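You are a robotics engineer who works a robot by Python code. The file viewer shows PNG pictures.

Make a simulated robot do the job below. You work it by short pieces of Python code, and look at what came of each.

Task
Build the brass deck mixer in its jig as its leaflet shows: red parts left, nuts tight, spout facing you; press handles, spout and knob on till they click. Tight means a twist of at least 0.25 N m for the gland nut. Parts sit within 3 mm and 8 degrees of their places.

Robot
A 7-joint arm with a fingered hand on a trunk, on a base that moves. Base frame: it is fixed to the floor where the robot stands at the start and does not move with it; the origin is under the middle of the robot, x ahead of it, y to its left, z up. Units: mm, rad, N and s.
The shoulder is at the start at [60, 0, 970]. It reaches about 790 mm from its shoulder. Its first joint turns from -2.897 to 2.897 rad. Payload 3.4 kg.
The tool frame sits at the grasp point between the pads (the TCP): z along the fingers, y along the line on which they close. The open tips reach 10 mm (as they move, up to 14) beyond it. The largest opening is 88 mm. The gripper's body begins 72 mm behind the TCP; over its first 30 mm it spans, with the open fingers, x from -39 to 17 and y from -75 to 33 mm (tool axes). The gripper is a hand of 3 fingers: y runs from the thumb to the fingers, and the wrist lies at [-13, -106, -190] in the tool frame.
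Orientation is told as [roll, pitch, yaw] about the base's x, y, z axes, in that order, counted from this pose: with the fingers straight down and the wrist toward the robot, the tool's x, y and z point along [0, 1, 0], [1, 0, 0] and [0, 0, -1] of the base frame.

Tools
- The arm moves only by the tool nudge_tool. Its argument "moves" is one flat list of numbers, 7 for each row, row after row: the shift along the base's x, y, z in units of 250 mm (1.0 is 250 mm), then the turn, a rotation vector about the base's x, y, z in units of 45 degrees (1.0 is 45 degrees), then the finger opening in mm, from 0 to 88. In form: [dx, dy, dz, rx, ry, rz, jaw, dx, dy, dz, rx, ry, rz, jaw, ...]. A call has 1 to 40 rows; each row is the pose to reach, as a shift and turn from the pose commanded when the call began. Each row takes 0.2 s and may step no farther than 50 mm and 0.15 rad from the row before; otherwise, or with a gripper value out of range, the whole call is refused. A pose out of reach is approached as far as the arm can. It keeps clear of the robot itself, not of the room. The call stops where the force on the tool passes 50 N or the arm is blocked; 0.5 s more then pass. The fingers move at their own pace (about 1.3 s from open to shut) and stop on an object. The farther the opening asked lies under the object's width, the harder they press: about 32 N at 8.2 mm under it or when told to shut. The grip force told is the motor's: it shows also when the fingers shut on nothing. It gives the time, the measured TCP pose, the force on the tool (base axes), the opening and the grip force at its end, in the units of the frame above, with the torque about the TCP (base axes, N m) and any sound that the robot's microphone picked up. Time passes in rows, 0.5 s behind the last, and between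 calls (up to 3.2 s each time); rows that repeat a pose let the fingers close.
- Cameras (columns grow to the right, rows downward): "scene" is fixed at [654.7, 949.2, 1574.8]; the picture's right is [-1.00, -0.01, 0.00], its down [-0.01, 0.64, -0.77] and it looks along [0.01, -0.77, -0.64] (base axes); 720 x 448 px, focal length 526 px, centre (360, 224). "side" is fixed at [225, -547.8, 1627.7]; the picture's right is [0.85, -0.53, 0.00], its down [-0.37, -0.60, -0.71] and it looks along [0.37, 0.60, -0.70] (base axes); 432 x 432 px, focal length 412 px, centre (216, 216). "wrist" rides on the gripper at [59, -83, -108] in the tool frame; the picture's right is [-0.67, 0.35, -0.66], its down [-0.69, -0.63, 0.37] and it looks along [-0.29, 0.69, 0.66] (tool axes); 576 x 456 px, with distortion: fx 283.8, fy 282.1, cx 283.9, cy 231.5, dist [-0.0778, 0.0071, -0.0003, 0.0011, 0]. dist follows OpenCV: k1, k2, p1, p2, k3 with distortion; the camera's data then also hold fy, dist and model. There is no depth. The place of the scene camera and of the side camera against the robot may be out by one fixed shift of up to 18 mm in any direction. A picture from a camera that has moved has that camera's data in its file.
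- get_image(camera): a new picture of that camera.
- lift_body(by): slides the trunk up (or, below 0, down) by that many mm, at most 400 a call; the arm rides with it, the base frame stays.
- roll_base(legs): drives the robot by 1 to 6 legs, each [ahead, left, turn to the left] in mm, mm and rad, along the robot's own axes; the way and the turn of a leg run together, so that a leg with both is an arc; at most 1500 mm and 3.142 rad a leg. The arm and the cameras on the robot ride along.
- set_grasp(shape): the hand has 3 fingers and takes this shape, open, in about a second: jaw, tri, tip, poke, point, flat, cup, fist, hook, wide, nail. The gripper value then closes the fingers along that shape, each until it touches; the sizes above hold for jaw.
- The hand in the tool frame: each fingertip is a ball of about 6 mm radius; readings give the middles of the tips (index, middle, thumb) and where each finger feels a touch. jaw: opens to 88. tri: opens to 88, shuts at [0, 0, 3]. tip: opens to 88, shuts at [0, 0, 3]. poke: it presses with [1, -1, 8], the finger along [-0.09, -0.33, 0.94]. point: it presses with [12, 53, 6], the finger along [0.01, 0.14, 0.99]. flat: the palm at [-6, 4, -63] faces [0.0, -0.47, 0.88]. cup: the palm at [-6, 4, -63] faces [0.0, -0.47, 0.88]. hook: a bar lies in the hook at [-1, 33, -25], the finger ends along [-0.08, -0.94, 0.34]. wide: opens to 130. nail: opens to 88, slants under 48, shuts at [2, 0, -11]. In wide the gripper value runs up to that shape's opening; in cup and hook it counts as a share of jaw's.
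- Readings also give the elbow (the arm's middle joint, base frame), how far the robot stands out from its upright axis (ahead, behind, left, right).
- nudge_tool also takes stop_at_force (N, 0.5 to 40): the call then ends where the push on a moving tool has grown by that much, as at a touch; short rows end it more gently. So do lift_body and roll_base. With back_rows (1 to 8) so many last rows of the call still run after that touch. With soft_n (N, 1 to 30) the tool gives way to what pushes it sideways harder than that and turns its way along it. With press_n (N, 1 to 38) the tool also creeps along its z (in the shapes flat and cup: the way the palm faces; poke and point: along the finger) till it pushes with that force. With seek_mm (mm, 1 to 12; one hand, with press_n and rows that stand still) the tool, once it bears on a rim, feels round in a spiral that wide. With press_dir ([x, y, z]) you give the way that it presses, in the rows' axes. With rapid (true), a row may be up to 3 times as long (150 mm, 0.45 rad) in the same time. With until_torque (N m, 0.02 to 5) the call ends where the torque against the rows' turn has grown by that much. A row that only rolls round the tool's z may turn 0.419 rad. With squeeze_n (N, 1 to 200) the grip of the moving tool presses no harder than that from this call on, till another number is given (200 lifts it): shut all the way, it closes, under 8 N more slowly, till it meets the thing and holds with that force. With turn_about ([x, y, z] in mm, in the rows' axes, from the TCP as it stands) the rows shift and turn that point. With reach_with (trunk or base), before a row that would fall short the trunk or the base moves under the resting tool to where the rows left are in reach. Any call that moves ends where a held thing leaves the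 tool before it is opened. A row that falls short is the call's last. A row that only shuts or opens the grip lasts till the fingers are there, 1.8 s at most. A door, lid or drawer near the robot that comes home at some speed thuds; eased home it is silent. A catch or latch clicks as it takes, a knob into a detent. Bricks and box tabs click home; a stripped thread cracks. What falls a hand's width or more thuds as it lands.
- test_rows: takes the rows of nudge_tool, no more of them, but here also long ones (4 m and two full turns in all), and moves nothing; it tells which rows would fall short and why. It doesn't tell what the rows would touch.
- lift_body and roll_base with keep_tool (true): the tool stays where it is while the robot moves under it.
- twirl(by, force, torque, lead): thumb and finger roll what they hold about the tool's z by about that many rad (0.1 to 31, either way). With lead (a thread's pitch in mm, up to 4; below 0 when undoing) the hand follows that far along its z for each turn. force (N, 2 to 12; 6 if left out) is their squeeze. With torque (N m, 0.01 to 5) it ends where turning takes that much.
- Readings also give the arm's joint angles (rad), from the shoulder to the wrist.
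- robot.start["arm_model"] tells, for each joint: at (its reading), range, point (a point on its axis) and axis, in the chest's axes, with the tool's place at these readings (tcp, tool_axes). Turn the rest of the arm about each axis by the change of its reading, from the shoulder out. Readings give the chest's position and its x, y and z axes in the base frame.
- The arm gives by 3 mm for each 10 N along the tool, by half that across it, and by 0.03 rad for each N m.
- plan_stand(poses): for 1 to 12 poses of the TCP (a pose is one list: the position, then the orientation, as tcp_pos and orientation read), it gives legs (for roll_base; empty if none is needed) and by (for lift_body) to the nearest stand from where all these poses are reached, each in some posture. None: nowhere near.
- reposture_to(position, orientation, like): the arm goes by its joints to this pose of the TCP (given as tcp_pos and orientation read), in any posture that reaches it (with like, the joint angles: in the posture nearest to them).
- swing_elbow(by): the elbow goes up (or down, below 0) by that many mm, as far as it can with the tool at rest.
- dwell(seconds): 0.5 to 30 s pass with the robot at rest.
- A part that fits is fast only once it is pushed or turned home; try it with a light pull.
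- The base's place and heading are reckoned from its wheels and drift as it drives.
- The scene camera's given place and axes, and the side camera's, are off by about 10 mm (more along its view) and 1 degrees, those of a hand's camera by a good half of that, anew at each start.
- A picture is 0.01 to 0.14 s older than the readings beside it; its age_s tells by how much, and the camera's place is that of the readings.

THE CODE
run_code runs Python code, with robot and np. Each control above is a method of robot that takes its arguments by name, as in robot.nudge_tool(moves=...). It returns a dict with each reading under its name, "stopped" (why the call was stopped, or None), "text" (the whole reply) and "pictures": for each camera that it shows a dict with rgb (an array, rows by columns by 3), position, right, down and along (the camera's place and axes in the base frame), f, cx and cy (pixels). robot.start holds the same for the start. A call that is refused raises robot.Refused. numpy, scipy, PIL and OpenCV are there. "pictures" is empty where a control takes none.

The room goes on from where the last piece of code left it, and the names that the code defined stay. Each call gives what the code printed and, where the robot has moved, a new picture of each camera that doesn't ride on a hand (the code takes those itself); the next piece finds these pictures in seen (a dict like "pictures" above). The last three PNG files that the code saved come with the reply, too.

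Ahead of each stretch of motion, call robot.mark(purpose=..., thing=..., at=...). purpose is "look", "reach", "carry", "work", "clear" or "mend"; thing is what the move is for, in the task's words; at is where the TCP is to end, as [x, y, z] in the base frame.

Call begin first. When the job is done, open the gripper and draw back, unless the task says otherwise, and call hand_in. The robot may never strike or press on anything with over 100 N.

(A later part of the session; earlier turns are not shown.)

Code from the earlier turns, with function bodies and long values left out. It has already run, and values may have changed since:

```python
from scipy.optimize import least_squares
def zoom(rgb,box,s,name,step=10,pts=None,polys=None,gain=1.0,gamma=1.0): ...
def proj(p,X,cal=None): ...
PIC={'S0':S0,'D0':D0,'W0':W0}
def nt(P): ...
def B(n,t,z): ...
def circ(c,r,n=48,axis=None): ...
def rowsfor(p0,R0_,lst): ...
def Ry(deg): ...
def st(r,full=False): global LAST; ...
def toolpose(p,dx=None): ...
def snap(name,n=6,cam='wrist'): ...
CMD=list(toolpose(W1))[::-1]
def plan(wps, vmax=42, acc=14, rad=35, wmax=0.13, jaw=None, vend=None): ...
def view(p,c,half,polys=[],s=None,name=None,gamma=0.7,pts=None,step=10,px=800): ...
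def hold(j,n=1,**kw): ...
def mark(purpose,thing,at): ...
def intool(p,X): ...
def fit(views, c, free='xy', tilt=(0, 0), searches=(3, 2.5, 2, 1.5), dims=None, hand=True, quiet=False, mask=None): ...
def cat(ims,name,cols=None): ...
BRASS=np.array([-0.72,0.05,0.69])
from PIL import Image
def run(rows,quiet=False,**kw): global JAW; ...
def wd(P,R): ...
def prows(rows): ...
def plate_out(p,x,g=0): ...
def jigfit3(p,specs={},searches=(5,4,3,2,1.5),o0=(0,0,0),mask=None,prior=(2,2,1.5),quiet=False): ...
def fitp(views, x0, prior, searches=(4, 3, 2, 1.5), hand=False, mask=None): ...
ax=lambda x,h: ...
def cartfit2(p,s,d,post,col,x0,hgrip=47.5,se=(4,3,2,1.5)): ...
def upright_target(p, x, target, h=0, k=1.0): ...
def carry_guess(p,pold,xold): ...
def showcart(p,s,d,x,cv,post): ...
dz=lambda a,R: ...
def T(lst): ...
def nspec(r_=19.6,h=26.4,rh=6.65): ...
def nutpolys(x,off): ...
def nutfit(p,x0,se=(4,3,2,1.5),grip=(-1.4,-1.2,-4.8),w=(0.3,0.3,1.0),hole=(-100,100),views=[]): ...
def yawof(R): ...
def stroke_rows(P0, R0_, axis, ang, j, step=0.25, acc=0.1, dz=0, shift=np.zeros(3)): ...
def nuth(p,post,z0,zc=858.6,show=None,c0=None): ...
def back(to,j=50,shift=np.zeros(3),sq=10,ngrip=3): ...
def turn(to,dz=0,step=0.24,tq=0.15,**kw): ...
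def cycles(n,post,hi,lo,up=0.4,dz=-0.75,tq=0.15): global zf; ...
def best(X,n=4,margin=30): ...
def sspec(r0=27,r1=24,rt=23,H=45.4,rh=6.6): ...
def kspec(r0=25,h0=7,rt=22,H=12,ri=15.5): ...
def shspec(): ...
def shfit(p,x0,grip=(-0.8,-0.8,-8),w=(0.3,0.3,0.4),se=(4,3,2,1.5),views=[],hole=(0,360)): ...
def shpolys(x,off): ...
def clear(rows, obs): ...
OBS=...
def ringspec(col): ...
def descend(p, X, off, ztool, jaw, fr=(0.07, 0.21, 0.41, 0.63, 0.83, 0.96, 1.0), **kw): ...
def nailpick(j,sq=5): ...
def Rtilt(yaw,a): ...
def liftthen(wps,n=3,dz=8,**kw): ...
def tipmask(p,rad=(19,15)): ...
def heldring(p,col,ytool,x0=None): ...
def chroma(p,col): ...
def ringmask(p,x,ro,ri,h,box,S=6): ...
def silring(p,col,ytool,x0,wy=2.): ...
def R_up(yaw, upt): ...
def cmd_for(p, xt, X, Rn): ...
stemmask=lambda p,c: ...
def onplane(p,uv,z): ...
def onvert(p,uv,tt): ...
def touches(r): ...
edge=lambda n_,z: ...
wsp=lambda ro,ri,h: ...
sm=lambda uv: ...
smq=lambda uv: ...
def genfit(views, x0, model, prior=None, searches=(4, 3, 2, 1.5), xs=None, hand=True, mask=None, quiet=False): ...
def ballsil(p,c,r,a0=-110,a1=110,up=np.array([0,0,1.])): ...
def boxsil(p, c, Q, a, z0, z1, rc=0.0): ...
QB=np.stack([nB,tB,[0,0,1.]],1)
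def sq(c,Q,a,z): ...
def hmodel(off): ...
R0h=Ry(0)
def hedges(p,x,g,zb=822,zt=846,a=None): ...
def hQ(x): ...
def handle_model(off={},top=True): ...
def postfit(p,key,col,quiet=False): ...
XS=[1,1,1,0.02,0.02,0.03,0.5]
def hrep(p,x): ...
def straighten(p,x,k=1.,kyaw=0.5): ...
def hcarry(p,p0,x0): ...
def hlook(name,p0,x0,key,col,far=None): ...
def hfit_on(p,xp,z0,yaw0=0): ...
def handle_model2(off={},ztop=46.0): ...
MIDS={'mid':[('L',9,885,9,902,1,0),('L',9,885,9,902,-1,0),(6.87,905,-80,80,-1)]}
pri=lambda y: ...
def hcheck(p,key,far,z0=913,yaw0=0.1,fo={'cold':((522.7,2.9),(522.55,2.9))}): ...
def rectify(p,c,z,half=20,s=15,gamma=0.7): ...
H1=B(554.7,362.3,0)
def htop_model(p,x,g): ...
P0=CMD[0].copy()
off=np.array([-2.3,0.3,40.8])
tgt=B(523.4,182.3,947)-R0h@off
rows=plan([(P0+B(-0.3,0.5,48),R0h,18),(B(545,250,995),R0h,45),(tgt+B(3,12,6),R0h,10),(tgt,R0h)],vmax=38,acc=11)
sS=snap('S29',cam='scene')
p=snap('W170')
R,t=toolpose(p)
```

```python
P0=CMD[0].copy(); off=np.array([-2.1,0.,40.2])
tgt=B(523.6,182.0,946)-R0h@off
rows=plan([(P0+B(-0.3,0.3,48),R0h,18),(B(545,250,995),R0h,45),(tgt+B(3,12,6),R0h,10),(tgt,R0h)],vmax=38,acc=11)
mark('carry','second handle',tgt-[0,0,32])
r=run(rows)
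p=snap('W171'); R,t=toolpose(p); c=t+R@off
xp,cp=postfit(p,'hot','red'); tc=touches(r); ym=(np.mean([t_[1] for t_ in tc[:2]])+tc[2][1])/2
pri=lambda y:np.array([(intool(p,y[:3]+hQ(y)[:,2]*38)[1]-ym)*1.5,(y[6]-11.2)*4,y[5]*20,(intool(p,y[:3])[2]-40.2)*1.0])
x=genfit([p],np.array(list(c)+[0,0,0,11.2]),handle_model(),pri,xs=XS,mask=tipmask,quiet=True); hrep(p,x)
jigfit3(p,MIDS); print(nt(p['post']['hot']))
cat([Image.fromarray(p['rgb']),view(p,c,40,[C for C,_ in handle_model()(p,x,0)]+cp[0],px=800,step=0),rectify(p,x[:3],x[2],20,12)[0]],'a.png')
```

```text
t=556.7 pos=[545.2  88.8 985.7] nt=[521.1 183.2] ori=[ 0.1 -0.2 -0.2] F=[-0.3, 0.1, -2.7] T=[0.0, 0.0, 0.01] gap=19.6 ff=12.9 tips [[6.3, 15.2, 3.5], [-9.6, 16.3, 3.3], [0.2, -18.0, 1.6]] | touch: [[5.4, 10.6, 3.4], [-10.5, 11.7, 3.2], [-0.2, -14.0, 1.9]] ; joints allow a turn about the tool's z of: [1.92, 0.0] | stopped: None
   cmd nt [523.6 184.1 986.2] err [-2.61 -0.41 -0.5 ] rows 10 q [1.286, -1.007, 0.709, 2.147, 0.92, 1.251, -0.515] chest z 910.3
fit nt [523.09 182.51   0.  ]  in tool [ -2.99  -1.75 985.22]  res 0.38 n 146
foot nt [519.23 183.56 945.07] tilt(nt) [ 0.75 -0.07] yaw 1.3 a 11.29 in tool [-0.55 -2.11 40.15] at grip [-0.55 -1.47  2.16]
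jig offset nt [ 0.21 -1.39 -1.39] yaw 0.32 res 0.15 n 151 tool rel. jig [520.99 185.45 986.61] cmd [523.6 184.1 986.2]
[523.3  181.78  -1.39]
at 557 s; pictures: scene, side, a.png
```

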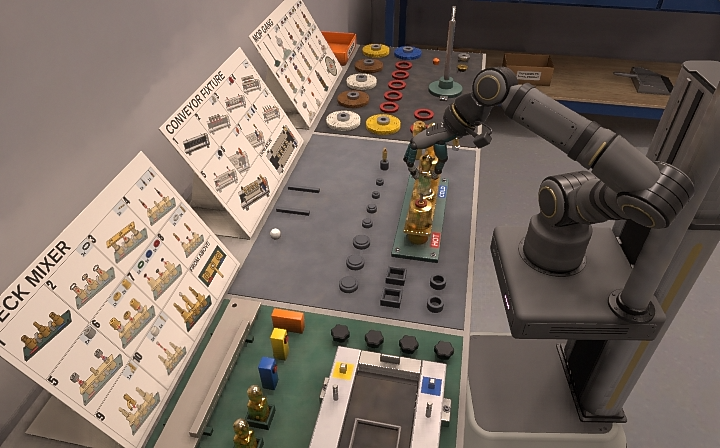

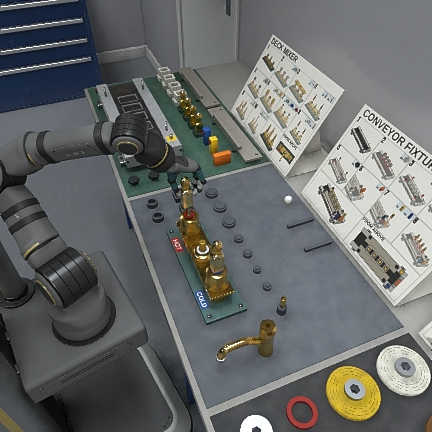

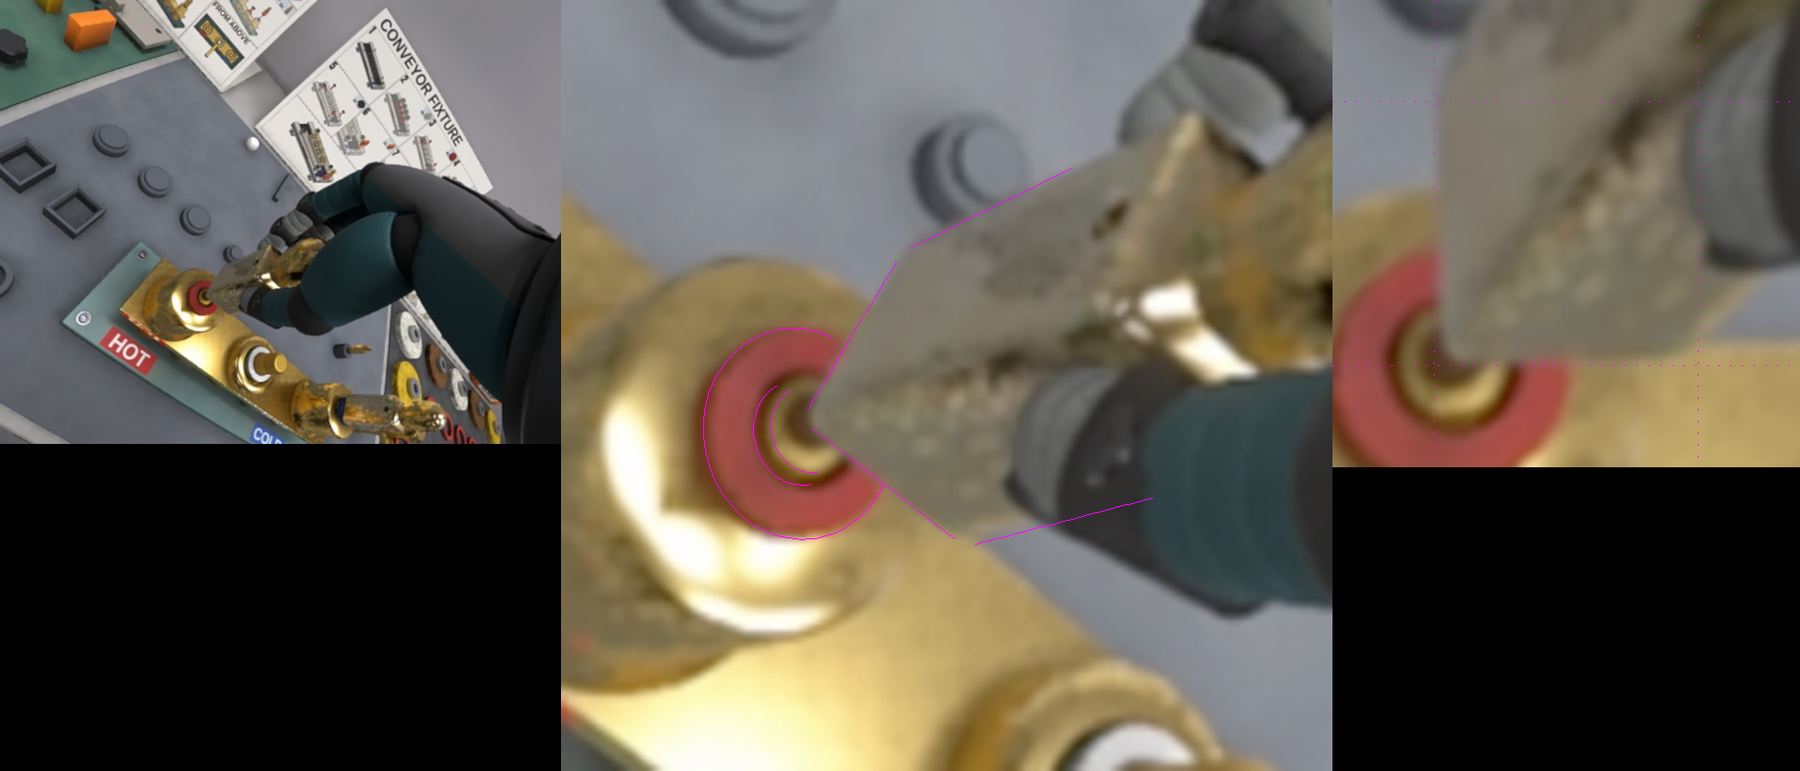

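```python
x[:3]+=B(0.2,0.2,0)
Rn=straighten(p,x,k=0.7,kyaw=1.0); xt=intool(p,x[:3])
tg=cmd_for(p,xt,B(523.2,182.2,941.3),Rn)+B(-0.4,0,0); P0=CMD[0].copy(); d=tg-P0
rows=[(P0+d*[0.7,0.7,0.3],Rn,0),(P0+d*[1,1,0.7],Rn,0),(tg,Rn,0)]
print(robot.test_rows(moves=rowsfor(CMD[0],CMD[1],rows+[(tg-[0,0,z],Rn,0) for z in (10,20,30,42)]))['text'].split('\nfingertips')[0])
r=run(rows)
p,x,xp=hlook('W172',p,x,'hot','red','30')
```

```text
every row is in reach
t=557.6 pos=[548.2  86.8 982.7] nt=[524.4 181.8] ori=[ 0.2 -0.7 -1.7] F=[0.8, 0.3, -2.0] T=[0.0, -0.02, 0.03] gap=19.6 ff=13.0 tips [[6.3, 15.2, 3.5], [-9.6, 16.3, 3.3], [0.2, -18.0, 1.6]] | touch: [[6.4, 10.9, 2.5], [-9.7, 12.6, 4.2], [-1.1, -13.6, 1.9]] ; joints allow a turn about the tool's z of: [2.094, 0.0] | stopped: None
   cmd nt [526.61 182.54 982.45] err [-2.29 -0.34  0.25] rows 3 q [1.295, -1.019, 0.719, 2.155, 0.925, 1.236, -0.497] chest z 910.3
fit nt [523.08 182.     0.  ]  in tool [ -3.   -14.   982.14]  res 0.26 n 147
carried [522.6  181.59 942.07]
foot nt [522.28 181.52 941.91] tilt(nt) [ 1.01 -0.64] yaw 0.1 a 11.18 in tool [-0.43 -2.22 40.31] at grip [-0.71 -1.03  2.33]
fit nt [524.2  176.15   0.  ]    res 0.22 n 55
fit nt [524.29 185.98   0.  ]    res 0.13 n 81
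far:
foot nt [522.39 179.06 941.78] tilt(nt) [ 1.04 -0.55] yaw 0.0 a 11.70 in tool [-2.89 -2.04 40.44] at grip [-3.11 -0.83  2.46]
foot-post [ -0.8   -0.48 941.91]
at 558 s; pictures: scene, side, a.png
```

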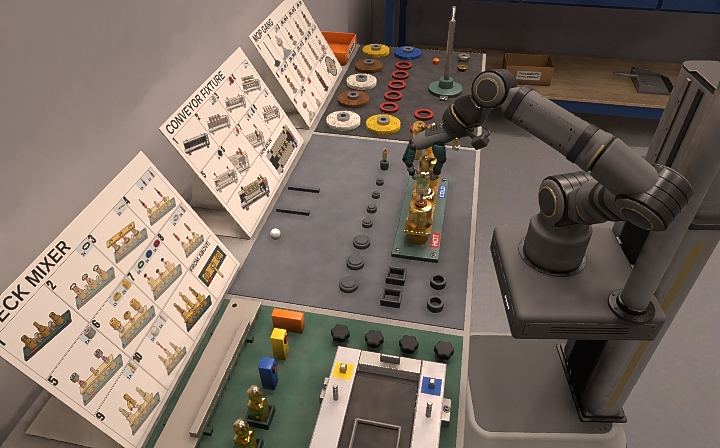

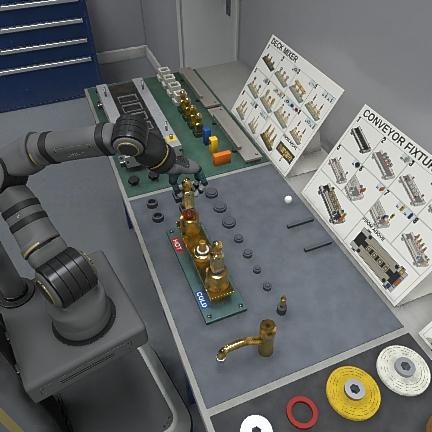

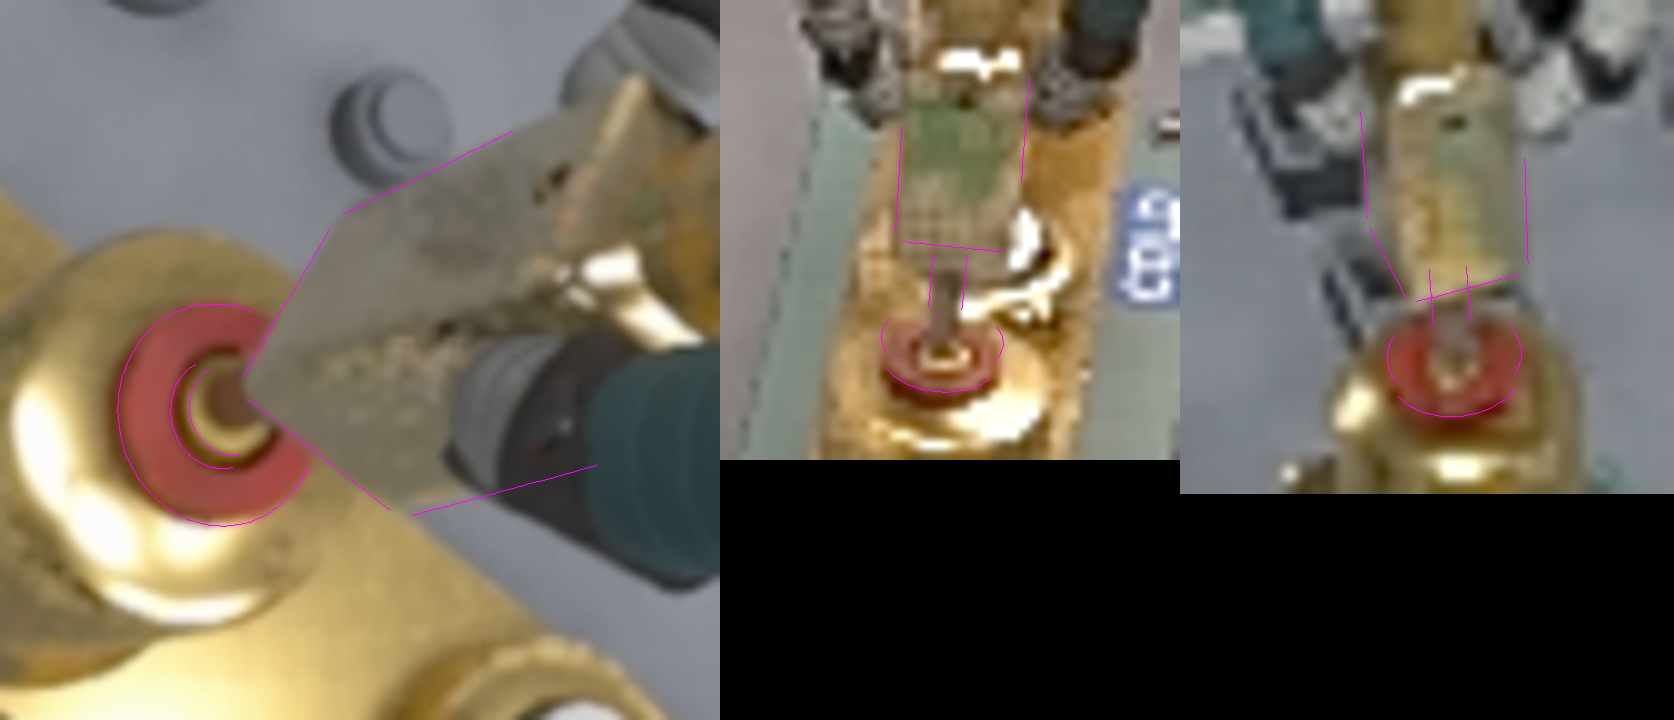

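```python
P0=CMD[0].copy()+B(0.4,0.4,0)
r=run([(P0-[0,0,z],CMD[1],0) for z in (2.2,4.8,8,12,16,20,23.5,26.5,28.5)],stop_at_force=5)
p0=p; x0=x.copy(); p=snap('W173'); jigfit3(p,MIDS,searches=(3,2,1.5),o0=PIC['W171']['o']); print(nt(p['post']['hot']),intool(p,p['post']['hot']*[1,1,0]+[0,0,953]))
g=hcarry(p,p0,x0); print(nt(g[:3]))
cat([view(p,g[:3]+[0,0,12],36,px=800,step=0),rectify(p,p['post']['hot'],g[2],20,12)[0],rectify(p,p['post']['hot'],g[2]+44,20,12)[0]],'a.png')
```

```text
t=560.2 pos=[549.2  87.9 957.4] nt=[525.2 183.1] ori=[ 0.1 -0.7 -1.6] F=[-0.9, 1.0, -3.0] T=[-0.01, 0.01, 0.03] gap=19.2 ff=13.4 tips [[5.3, 14.2, 3.4], [-8.6, 15.8, 4.1], [-1.2, -16.9, 1.9]] | touch: [[5.3, 11.3, 2.7], [-8.2, 11.8, 3.6], [-0.7, -14.4, 2.2]] ; joints allow a turn about the tool's z of: [2.094, 0.0] ; heard: snap ; stopped in row 9: the force on the tool changed by as much as was asked; the commanded pose now lies on the row's line, as far along as the tool got | stopped: stopped in row 9: the force on the tool changed by as much as was asked; the commanded pose now lies on the row's line, as far along as the tool got
   cmd nt [525.2  183.06 957.4 ] err [0. 0. 0.] rows 9 q [1.272, -1.042, 0.761, 2.238, 0.963, 1.171, -0.517] chest z 908.1
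jig offset nt [ 1.53 -1.68 -0.  ] yaw 0.33 res 0.13 n 138 tool rel. jig [524.23 185.45 956.75] cmd [525.2  183.06 957.4 ]
[524.62 181.49  -0.  ] [-2.31 -1.13  3.73]
[524.04 183.44 916.42]
at 560 s; pictures: scene, side, a.png
```

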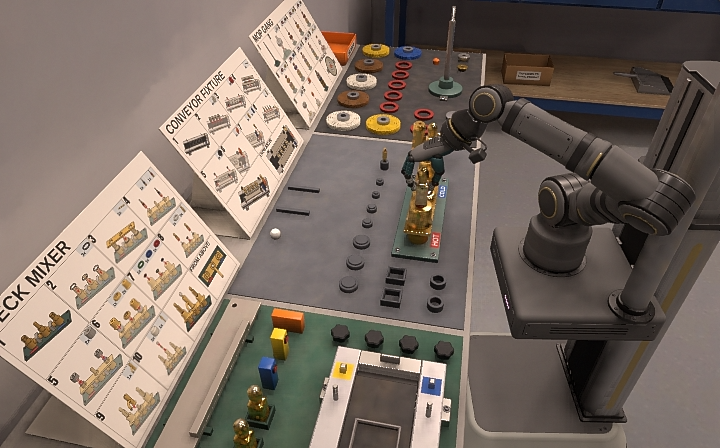

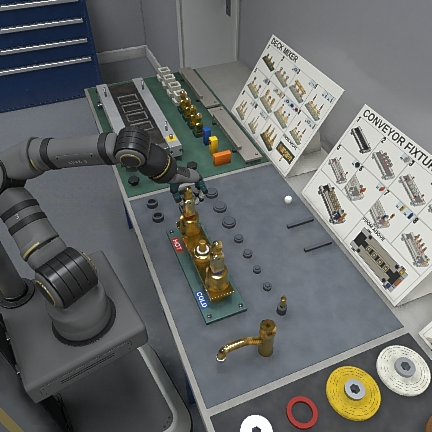

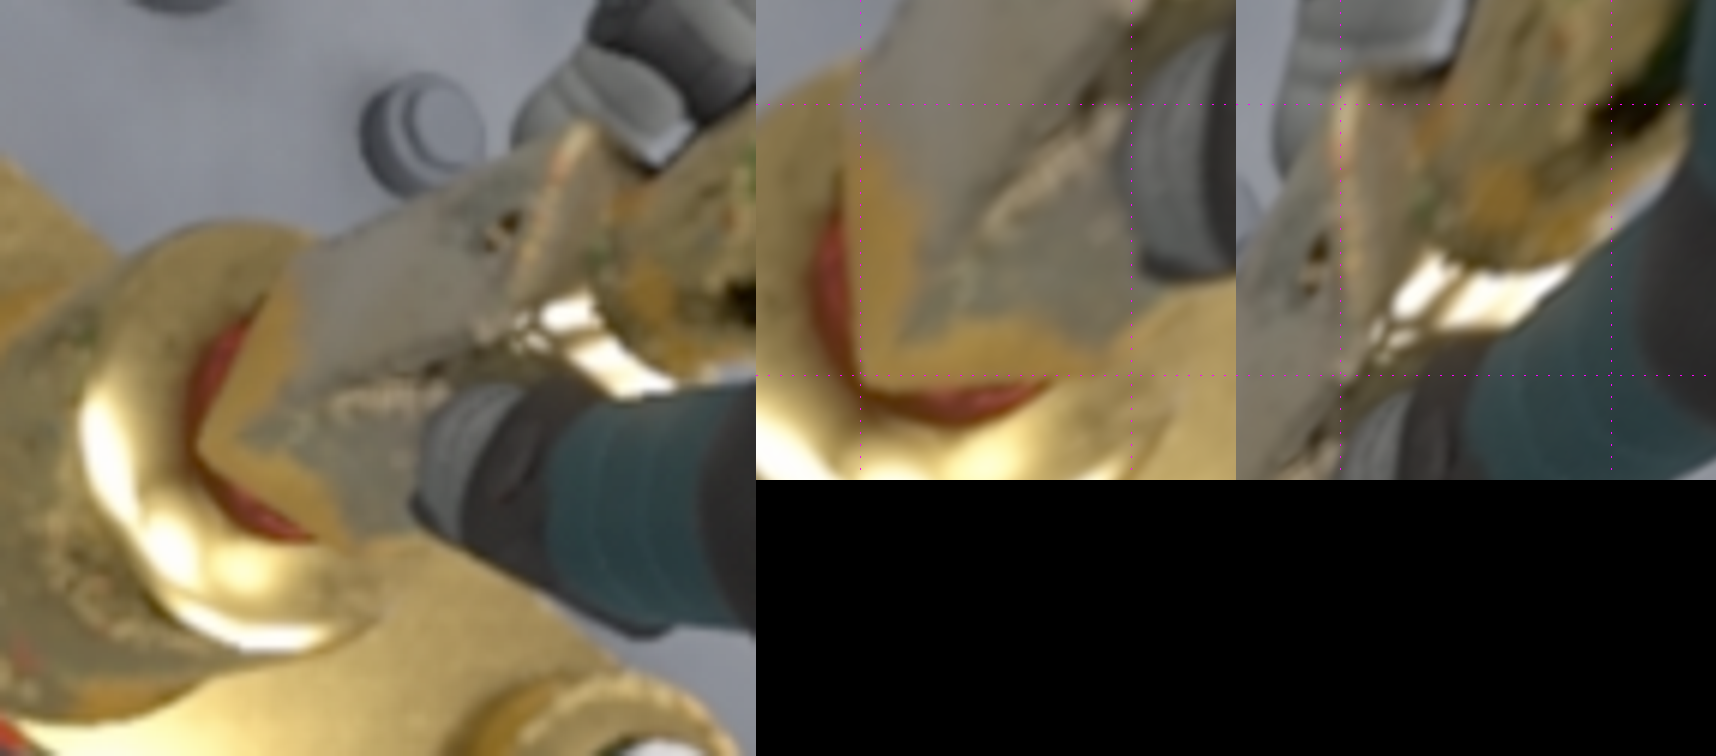

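```python
P0=CMD[0].copy(); mark('work','second handle',P0+[0,0,2])
r=run([(P0+[0,0,z],CMD[1],0) for z in (2.0,2.0,2.0)])
p=snap('W174'); jigfit3(p,MIDS,searches=(3,2,1.5),o0=PIC['W173']['o'])
cat([rectify(p,p['post']['hot'],913,20,12)[0],rectify(PIC['W173'],PIC['W173']['post']['hot'],913,20,12)[0],rectify(PIC['W166'],PIC['W166']['post']['cold'],913,20,12)[0]],'a.png')
SPc=B(564,-157,860); print(best(SPc,10))
cat([view(PIC[k],SPc+B(-25,0,0),85,px=600,step=0) for k in ['W91','W137','W142','W157']]+[view(PIC['S30'],SPc+B(-25,0,0),85,px=600,step=0),view(PIC['D30'],SPc+B(-25,0,0),85,px=600,step=0)],'b.png',3)
```

```text
t=561.0 pos=[549.   87.5 956.4] nt=[525.1 182.6] ori=[ 0.2 -0.6 -1.5] F=[0.6, 2.6, -6.3] T=[0.04, -0.02, 0.07] gap=18.1 ff=13.2 tips [[4.2, 14.9, 4.5], [-8.6, 15.8, 4.1], [-1.2, -16.9, 1.9]] | mean force: [0.53, 2.93, -5.59] ; touch: [[4.0, 11.1, 4.2], [-8.7, 12.0, 4.1], [-0.6, -13.3, 2.0]] ; joints allow a turn about the tool's z of: [2.094, 0.0] | stopped: None
   cmd nt [525.2  183.06 959.4 ] err [-0.2 -0.4 -3. ] rows 3 q [1.271, -1.04, 0.757, 2.236, 0.962, 1.175, -0.518] chest z 908.1
jig offset nt [ 0.01 -1.95 -1.26] yaw 0.27 res 0.16 n 134 tool rel. jig [524.27 185.43 957.6 ] cmd [525.2  183.06 959.4 ]
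[(156, 'W106', array([433., 381.])), (157, 'W105', array([431., 379.])), (167, 'W104', array([405., 386.])), (250, 'W32', array([391., 392.])), (258, 'W91', array([198.,  96.])), (275, 'W131', array([423., 401.])), (276, 'W130', array([423., 400.])), (279, 'W31', array([411., 369.])), (280, 'W30', array([412., 368.])), (282, 'W29', array([401., 365.]))]
at 561 s; pictures: scene, side, a.png, b.png
```

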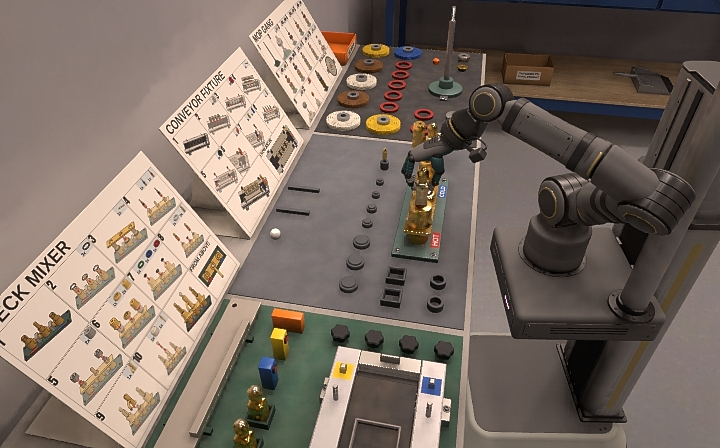

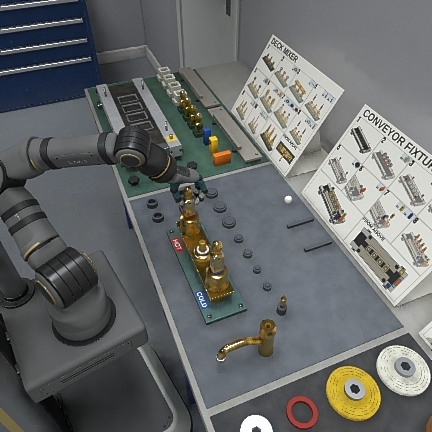

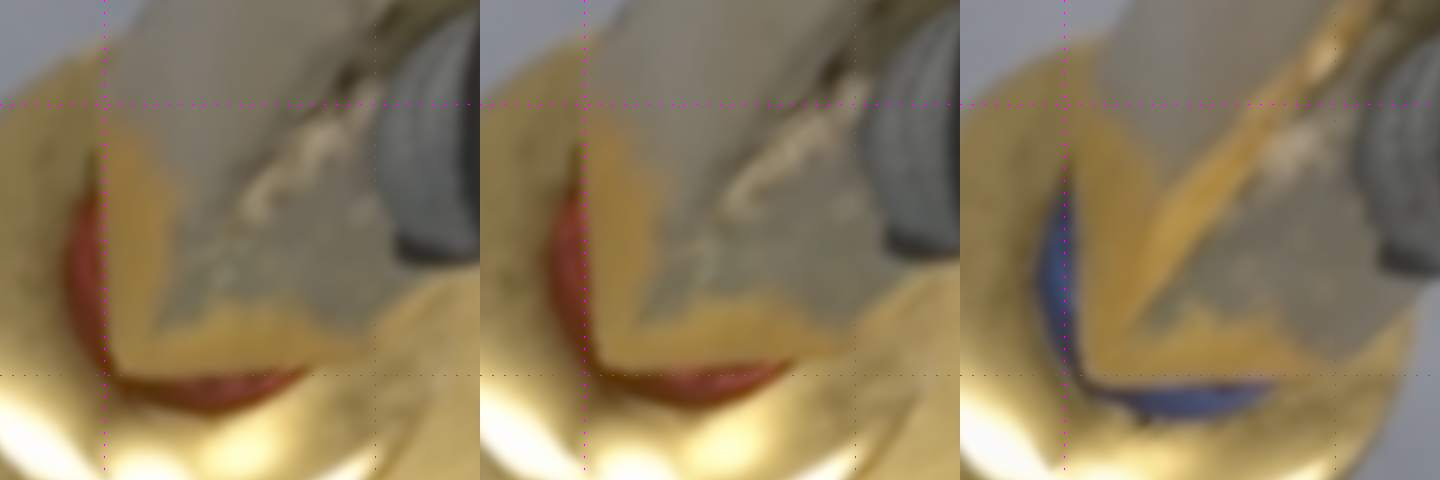

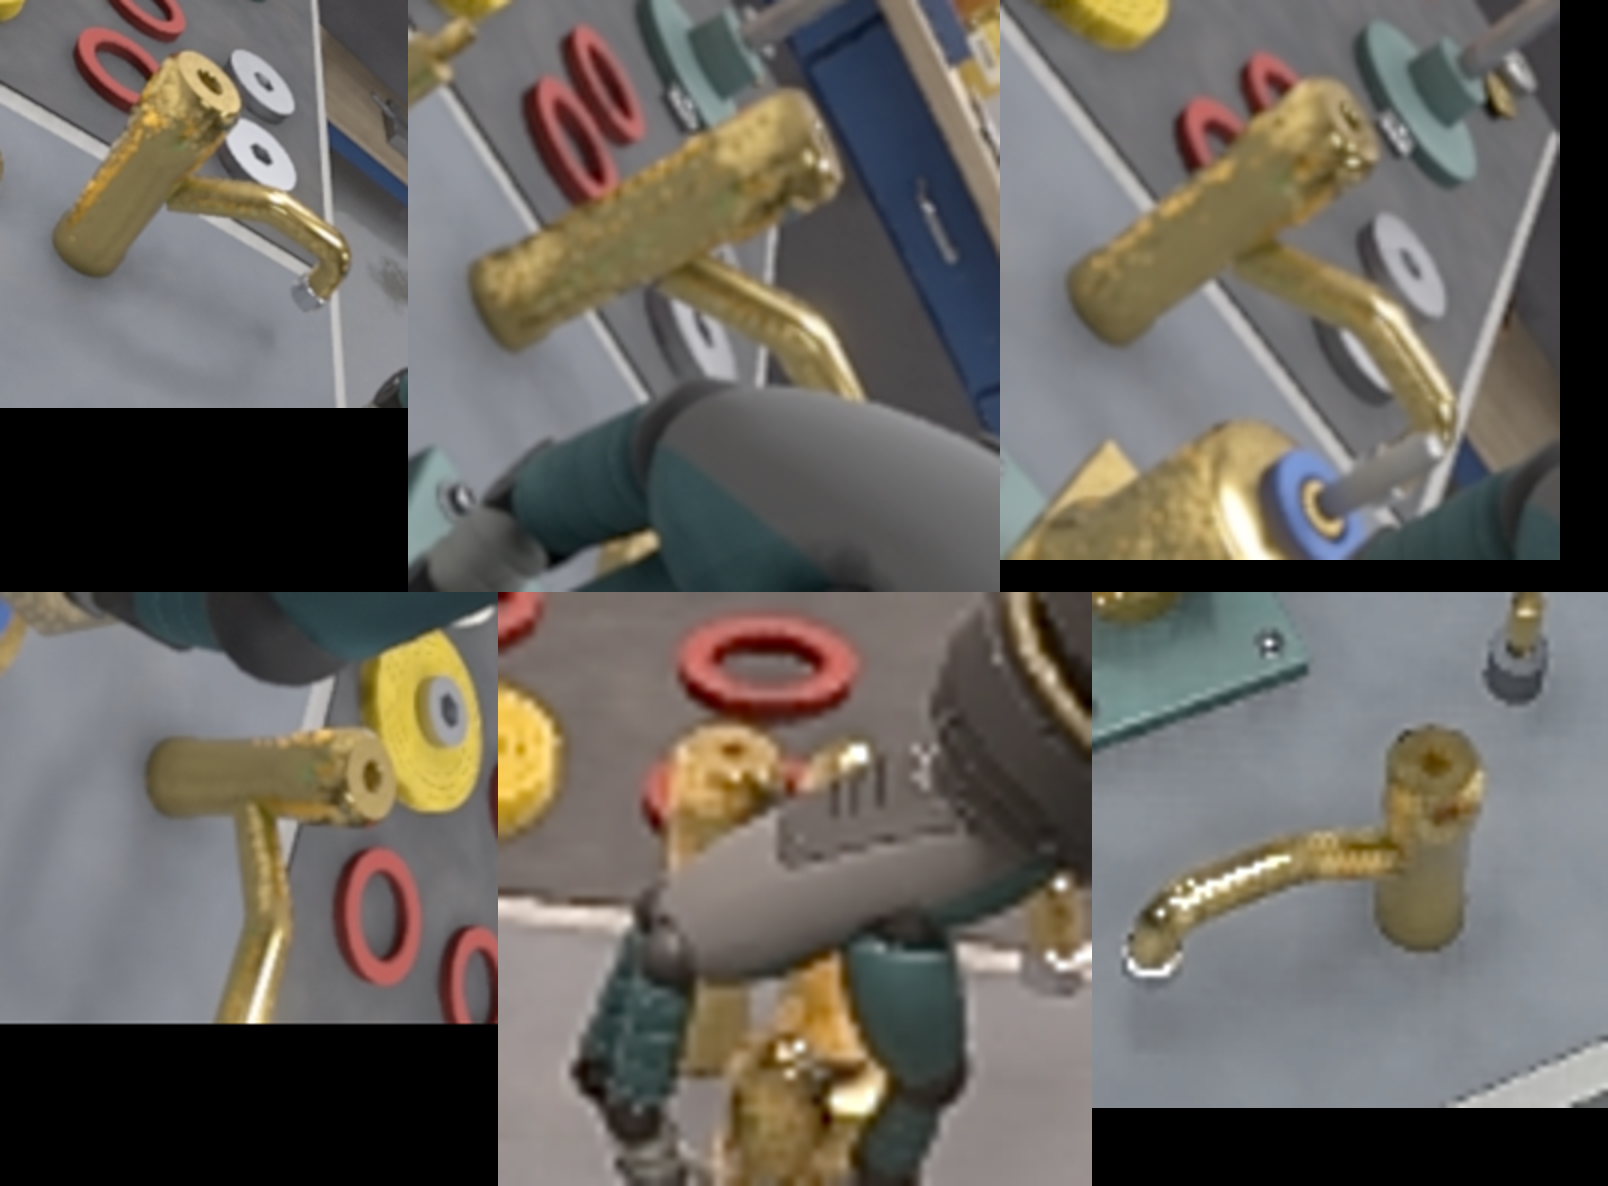

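```python
names=['W91','W137','W142','W157','W128','W131','W159']
V=[PIC[k] for k in names]; ims=[]
sp=lambda rb,rh,rt,zt:[('L',rb,820,rb,850,1,BRASS),('L',rb,820,rb,850,-1,BRASS),('L',rh,889,rh,900,1,0),('L',rh,889,rh,900,-1,0),(rt,zt,110,250,0),(rb+0.8,803.6,-70,70,BRASS)]
xsP,cs=fit([(q,sp) for q in V],B(564,-157,0),'xy',dims=(14,15,13,905),searches=(4,3,2,1.5))
for q,c_ in zip(V,cs): ims.append(view(q,xsP[:3]+[0,0,856],62,c_,px=450,step=0))
ims.append(view(PIC['W105'],xsP[:3]+[0,0,856],62,px=450,step=0))
cat(ims,'a.png',4)
zoom(PIC['W91']['rgb'],(150,20,330,200),6,'b.png',step=10)
zoom(PIC['D30']['rgb'],(205,310,290,372),12,'c.png',step=5)
```

```text
fit nt [ 567.51 -158.44    0.  ]  in tool [106.85 110.35 904.52] dims [ 14.26  14.48  12.3  906.34] res 0.47 n 935
at 561 s; pictures: a.png, b.png, c.png
```

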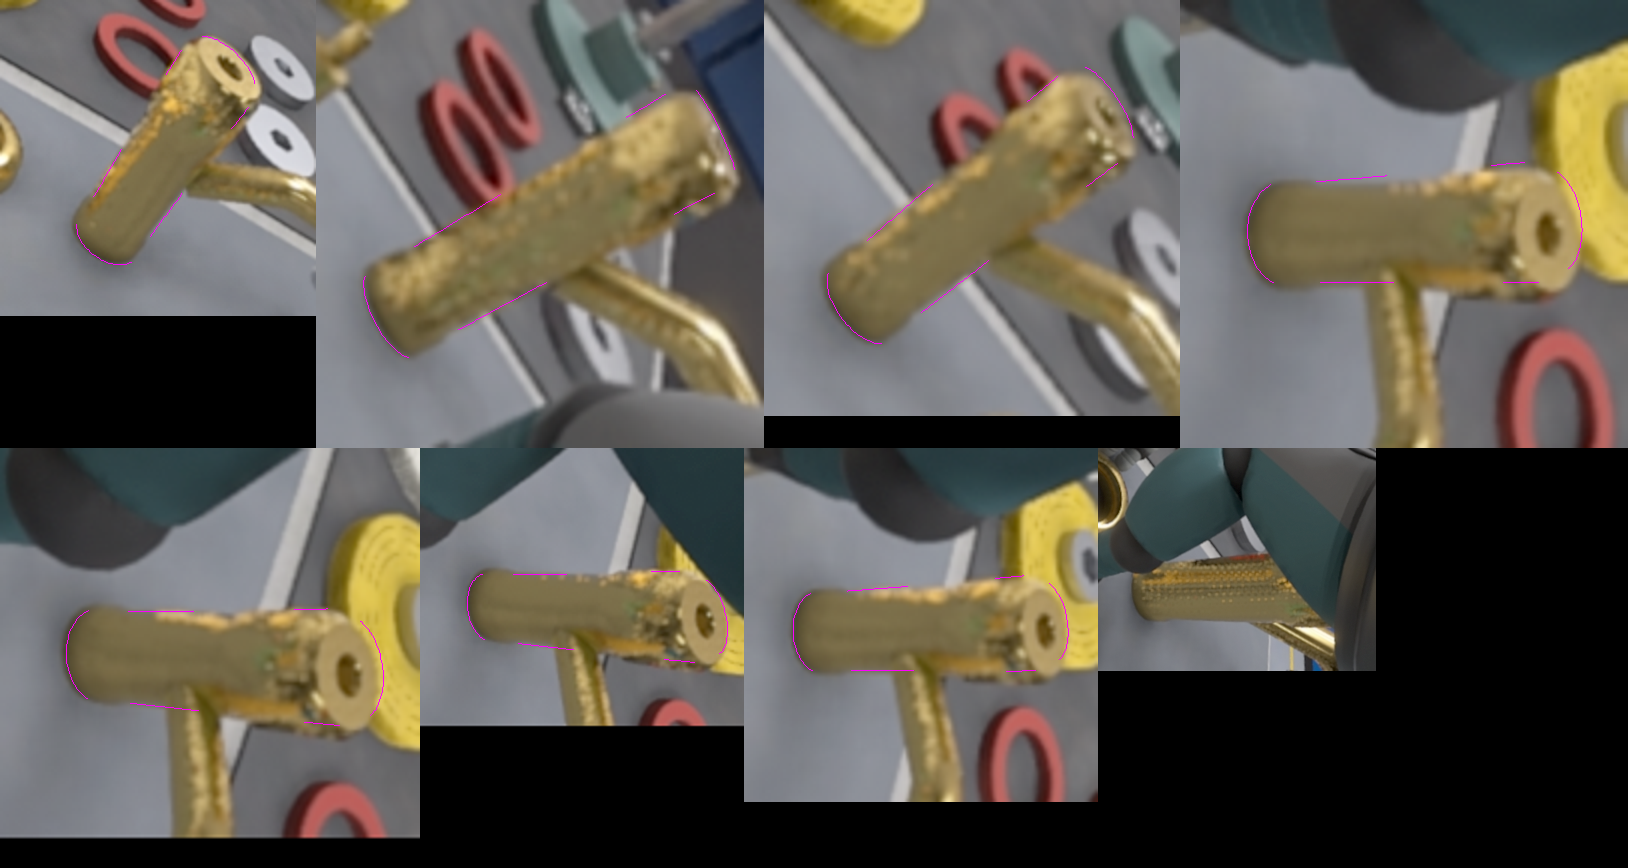

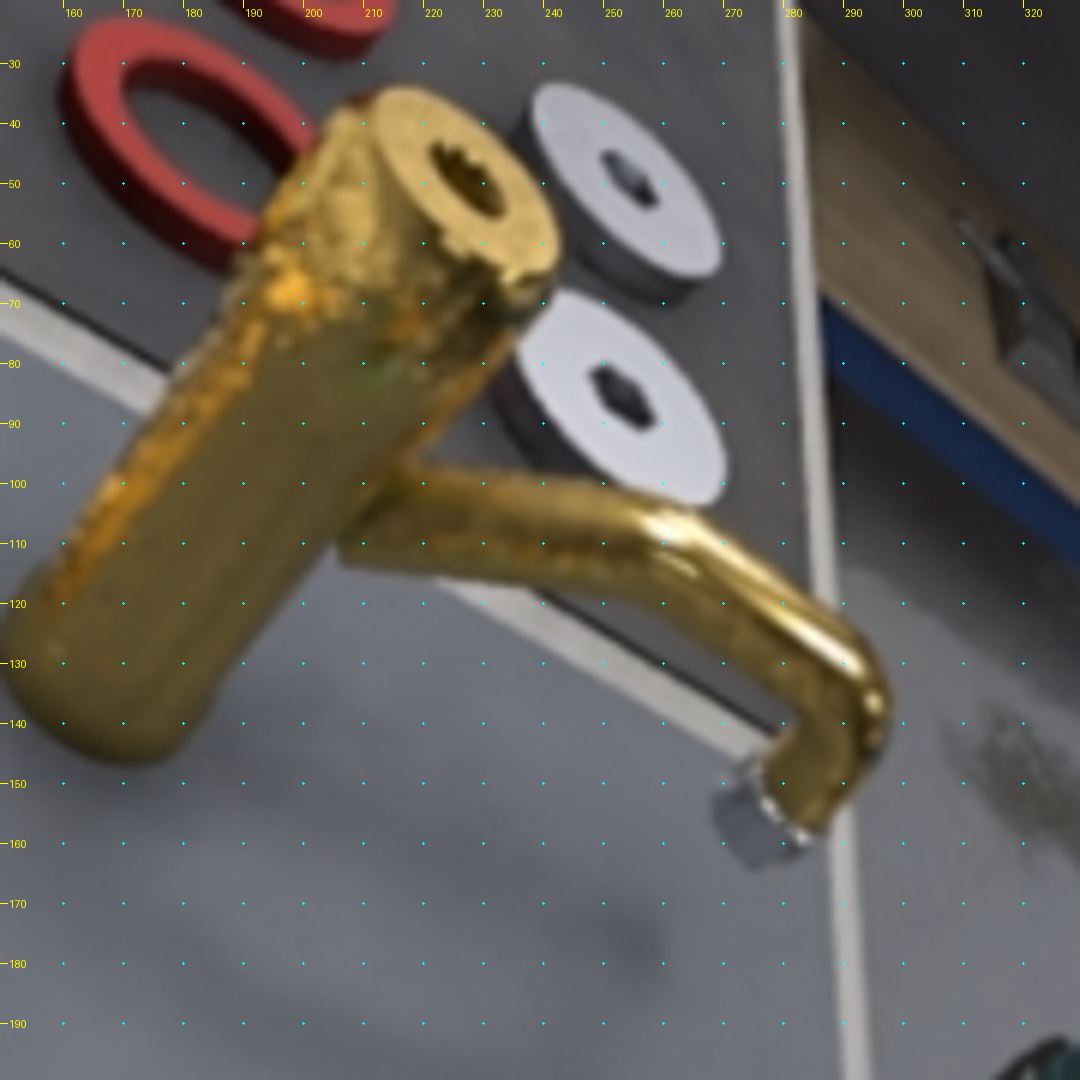

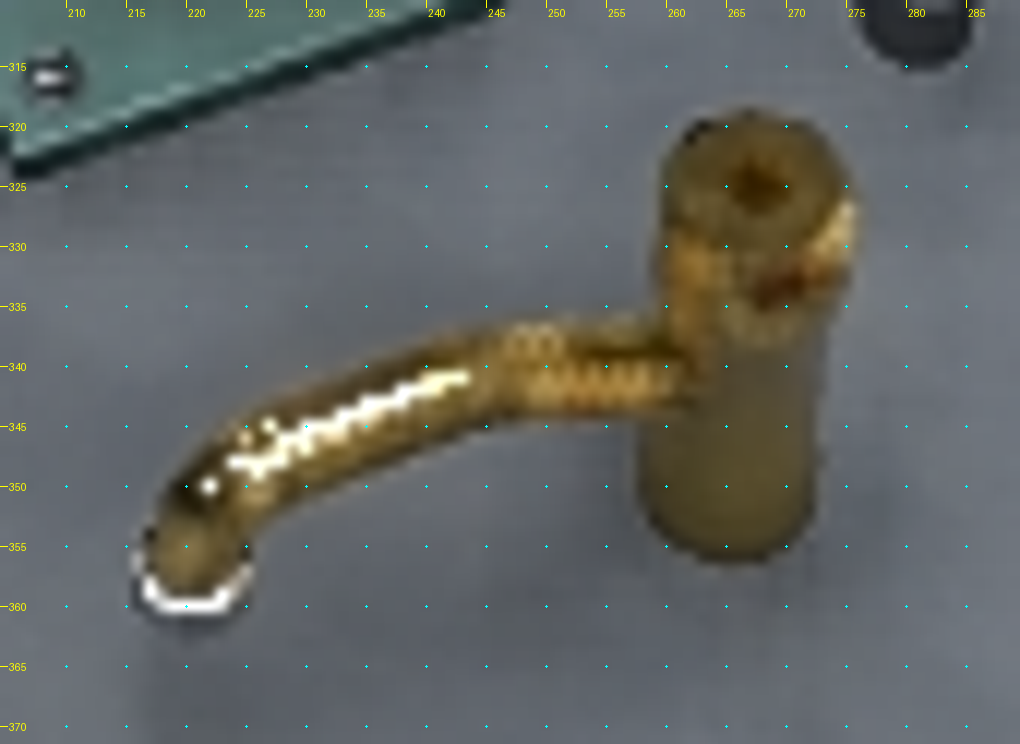

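```python
def tri(obs,x0): 
    s=least_squares(lambda X:np.concatenate([proj(q,X)-np.array(uv) for q,uv in obs]),x0); return s.x,np.abs(s.fun).max()
for nm,a,b in [('hole',(227,50),(267.7,325)),('root',(208,106),(260,341)),('bend1',(260,110),(247,340.5)),('bend2',(289,137),(222,350)),('aer',(281,153),(220.3,357))]:
    X,e=tri([(PIC['W91'],a),(PIC['D30'],b)],B(520,-157,880)); print(nm,nt(X),round(e,1))
SPc=B(565.5,-157.5,0)
P0=CMD[0]
pre=[(P0+[0,0,70],Ry(0)),(B(590,90,1030),Ry(0)),(B(585,-60,1020),Ry(0)),(SPc+[0,0,930],Ry(0)),(SPc+[0,0,897],Ry(0)),(SPc+[0,0,960],Ry(0)),(B(640,-80,1010),Ry(0)),(B(640,60,1010),Ry(0)),(B(560,93,1010),Ry(0))]
print(T(pre+[(B(523.5,94,1008),Ry(0)),(B(523.5,94,962),Ry(0))]))
print(T(pre+[(B(520.5,94,1008),Ry(0)),(B(520.5,94,962),Ry(0))]))
print(wd(B(523.5,94,1008),Ry(0)))
```

```text
hole [ 565.66 -158.25  905.85] 1.1
root [ 552.25 -159.24  854.32] 0.8
bend1 [ 516.85 -158.16  879.44] 1.9
bend2 [ 473.82 -158.46  871.32] 2.7
aer [ 466.28 -158.65  849.94] 0.8
every row is in reach
every row is in reach
197.28343620049267
at 561 s; pictures: scene, side
```

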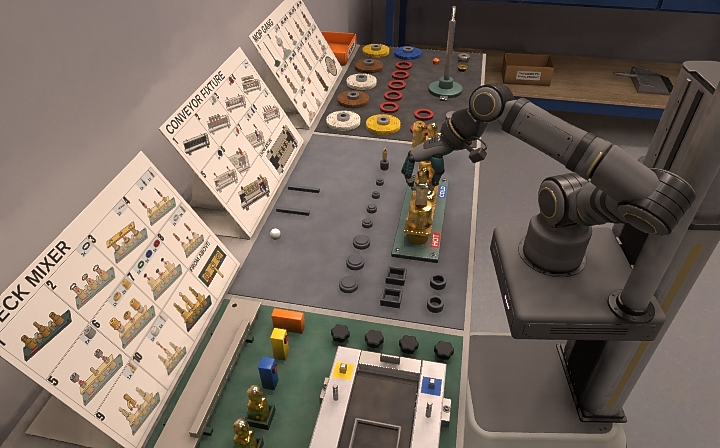

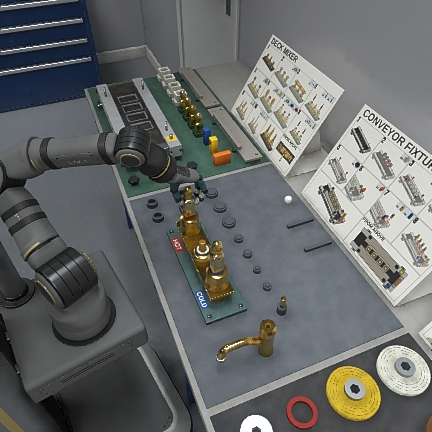

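```python
CMD[0]=np.array(LAST['tcp_pos'])+[0,0,2.]; P0=CMD[0].copy()
SPc=B(565.8,-158.2,0); tg=SPc+[0,0,895.5]-R0h@np.array([-1.2,-0.8,0])+B(0,0.8,0)
rows=plan([(P0+B(1,0,68),Ry(-1),18),(B(590,60,1025),R0h,60),(B(585,-90,990),R0h,50),(tg+B(1,2,42),R0h,18),(tg,R0h)],jaw=48)
OBS['hoth']=(523.6,183,12,1000)
prows(rows); clear(rows[3:],{k:OBS[k] for k in ['hoth','coldh','rod']})
t_=robot.test_rows(moves=rowsfor(CMD[0],CMD[1],rows))['text'].split('\nfingertips')[0]; print(t_)
if 'every row is in reach' in t_:
    mark('clear','second handle',P0+[0,0,68])
    r=hold(48,1)
    mark('reach','spout',tg)
    r=run(rows)
    p=snap('W175')
    SPS=[('L',14.2,820,14.2,846,1,BRASS),('L',14.2,820,14.2,846,-1,BRASS),(15,803.6,-70,70,BRASS)]
    x,cs=fit([(p,SPS+[(12.3,905.8,-80,80,0)])],SPc,'xy',mask=tipmask(p)); print(intool(p,x[:3]+[0,0,892]))
    cat([Image.fromarray(p['rgb']),view(p,SPc+[0,0,870],55,cs[0]+[circ(x[:3]+[0,0,905.8],12.3),circ(x[:3]+[0,0,905.8],4)],px=900,step=0)],'a.png')
```

```text
[525.2 182.6 968.8] yaw -1.3 j 48 wd 209
[525.6 182.6 993.9] yaw -1.2 j 48 wd 209
[ 531.8  171.6 1025.7] yaw -0.9 j 48 wd 213
[ 550.6  135.5 1025.9] yaw -0.6 j 48 wd 224
[ 569.    99.1 1025.2] yaw -0.3 j 48 wd 242
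[ 582.1   60.7 1022. ] yaw -0.0 j 48 wd 260
[ 587.9   20.9 1015.5] yaw -0.0 j 48 wd 277
[ 587.4  -18.9 1006.6] yaw -0.0 j 48 wd 292
[585.8 -58.5 996.7] yaw -0.0 j 48 wd 311
[581.8 -95.9 981.2] yaw -0.0 j 48 wd 330
[ 574.5 -128.7  958.3] yaw -0.0 j 48 wd 347
[ 567.8 -153.1  930.7] yaw -0.0 j 48 wd 360
[ 566.8 -155.7  905.9] yaw -0.0 j 48 wd 361
[ 566.6 -156.2  895.5] yaw -0.0 j 48 wd 361
   clearance hoth 24 (0, array([ 20., -40.,  10.]))
   clearance coldh 12 (4, array([ 20., -40.,  10.]))
   clearance rod 57 (10, array([20., 40., 10.]))
every row is in reach
t=563.3 pos=[549.3  89.1 955.6] nt=[525.1 184.3] ori=[ 0.2 -0.8 -1.7] F=[-0.1, 0.5, 0.0] T=[0.0, -0.01, -0.01] gap=47.9 ff=0.2 tips [[5.6, 29.9, 4.2], [-9.8, 30.0, 3.1], [0.4, -31.1, 1.7]] | mean force: [0.56, -0.17, -0.62] ; joints allow a turn about the tool's z of: [2.094, 0.0] | stopped: None
   cmd nt [525.08 182.63 958.4 ] err [ 0.3  1.6 -2.8] rows 1 q [1.267, -1.045, 0.757, 2.239, 0.962, 1.171, -0.513] chest z 908.2
t=566.7 pos=[ 531.4 -252.3  895.5] nt=[ 567.5 -155. ] ori=[ 0.1  0.  -0.3] F=[0.4, 0.6, -0.3] T=[0.02, -0.03, -0.02] gap=48.3 ff=0.1 tips [[5.6, 29.9, 4.2], [-9.8, 30.0, 3.1], [0.4, -31.1, 1.7]] | joints allow a turn about the tool's z of: [2.793, -1.745] | stopped: None
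   cmd nt [ 566.6 -156.2  895.5] err [1.07 1.05 0.  ] rows 14 q [1.717, 0.122, 0.74, 1.843, 0.524, 0.813, -1.105] chest z 908.2
fit nt [ 567.18 -157.72    0.  ]  in tool [ -3.1    0.18 895.64]  res 0.31 n 89
[-2.26  0.41  3.64]
at 567 s; pictures: scene, side, a.png
```

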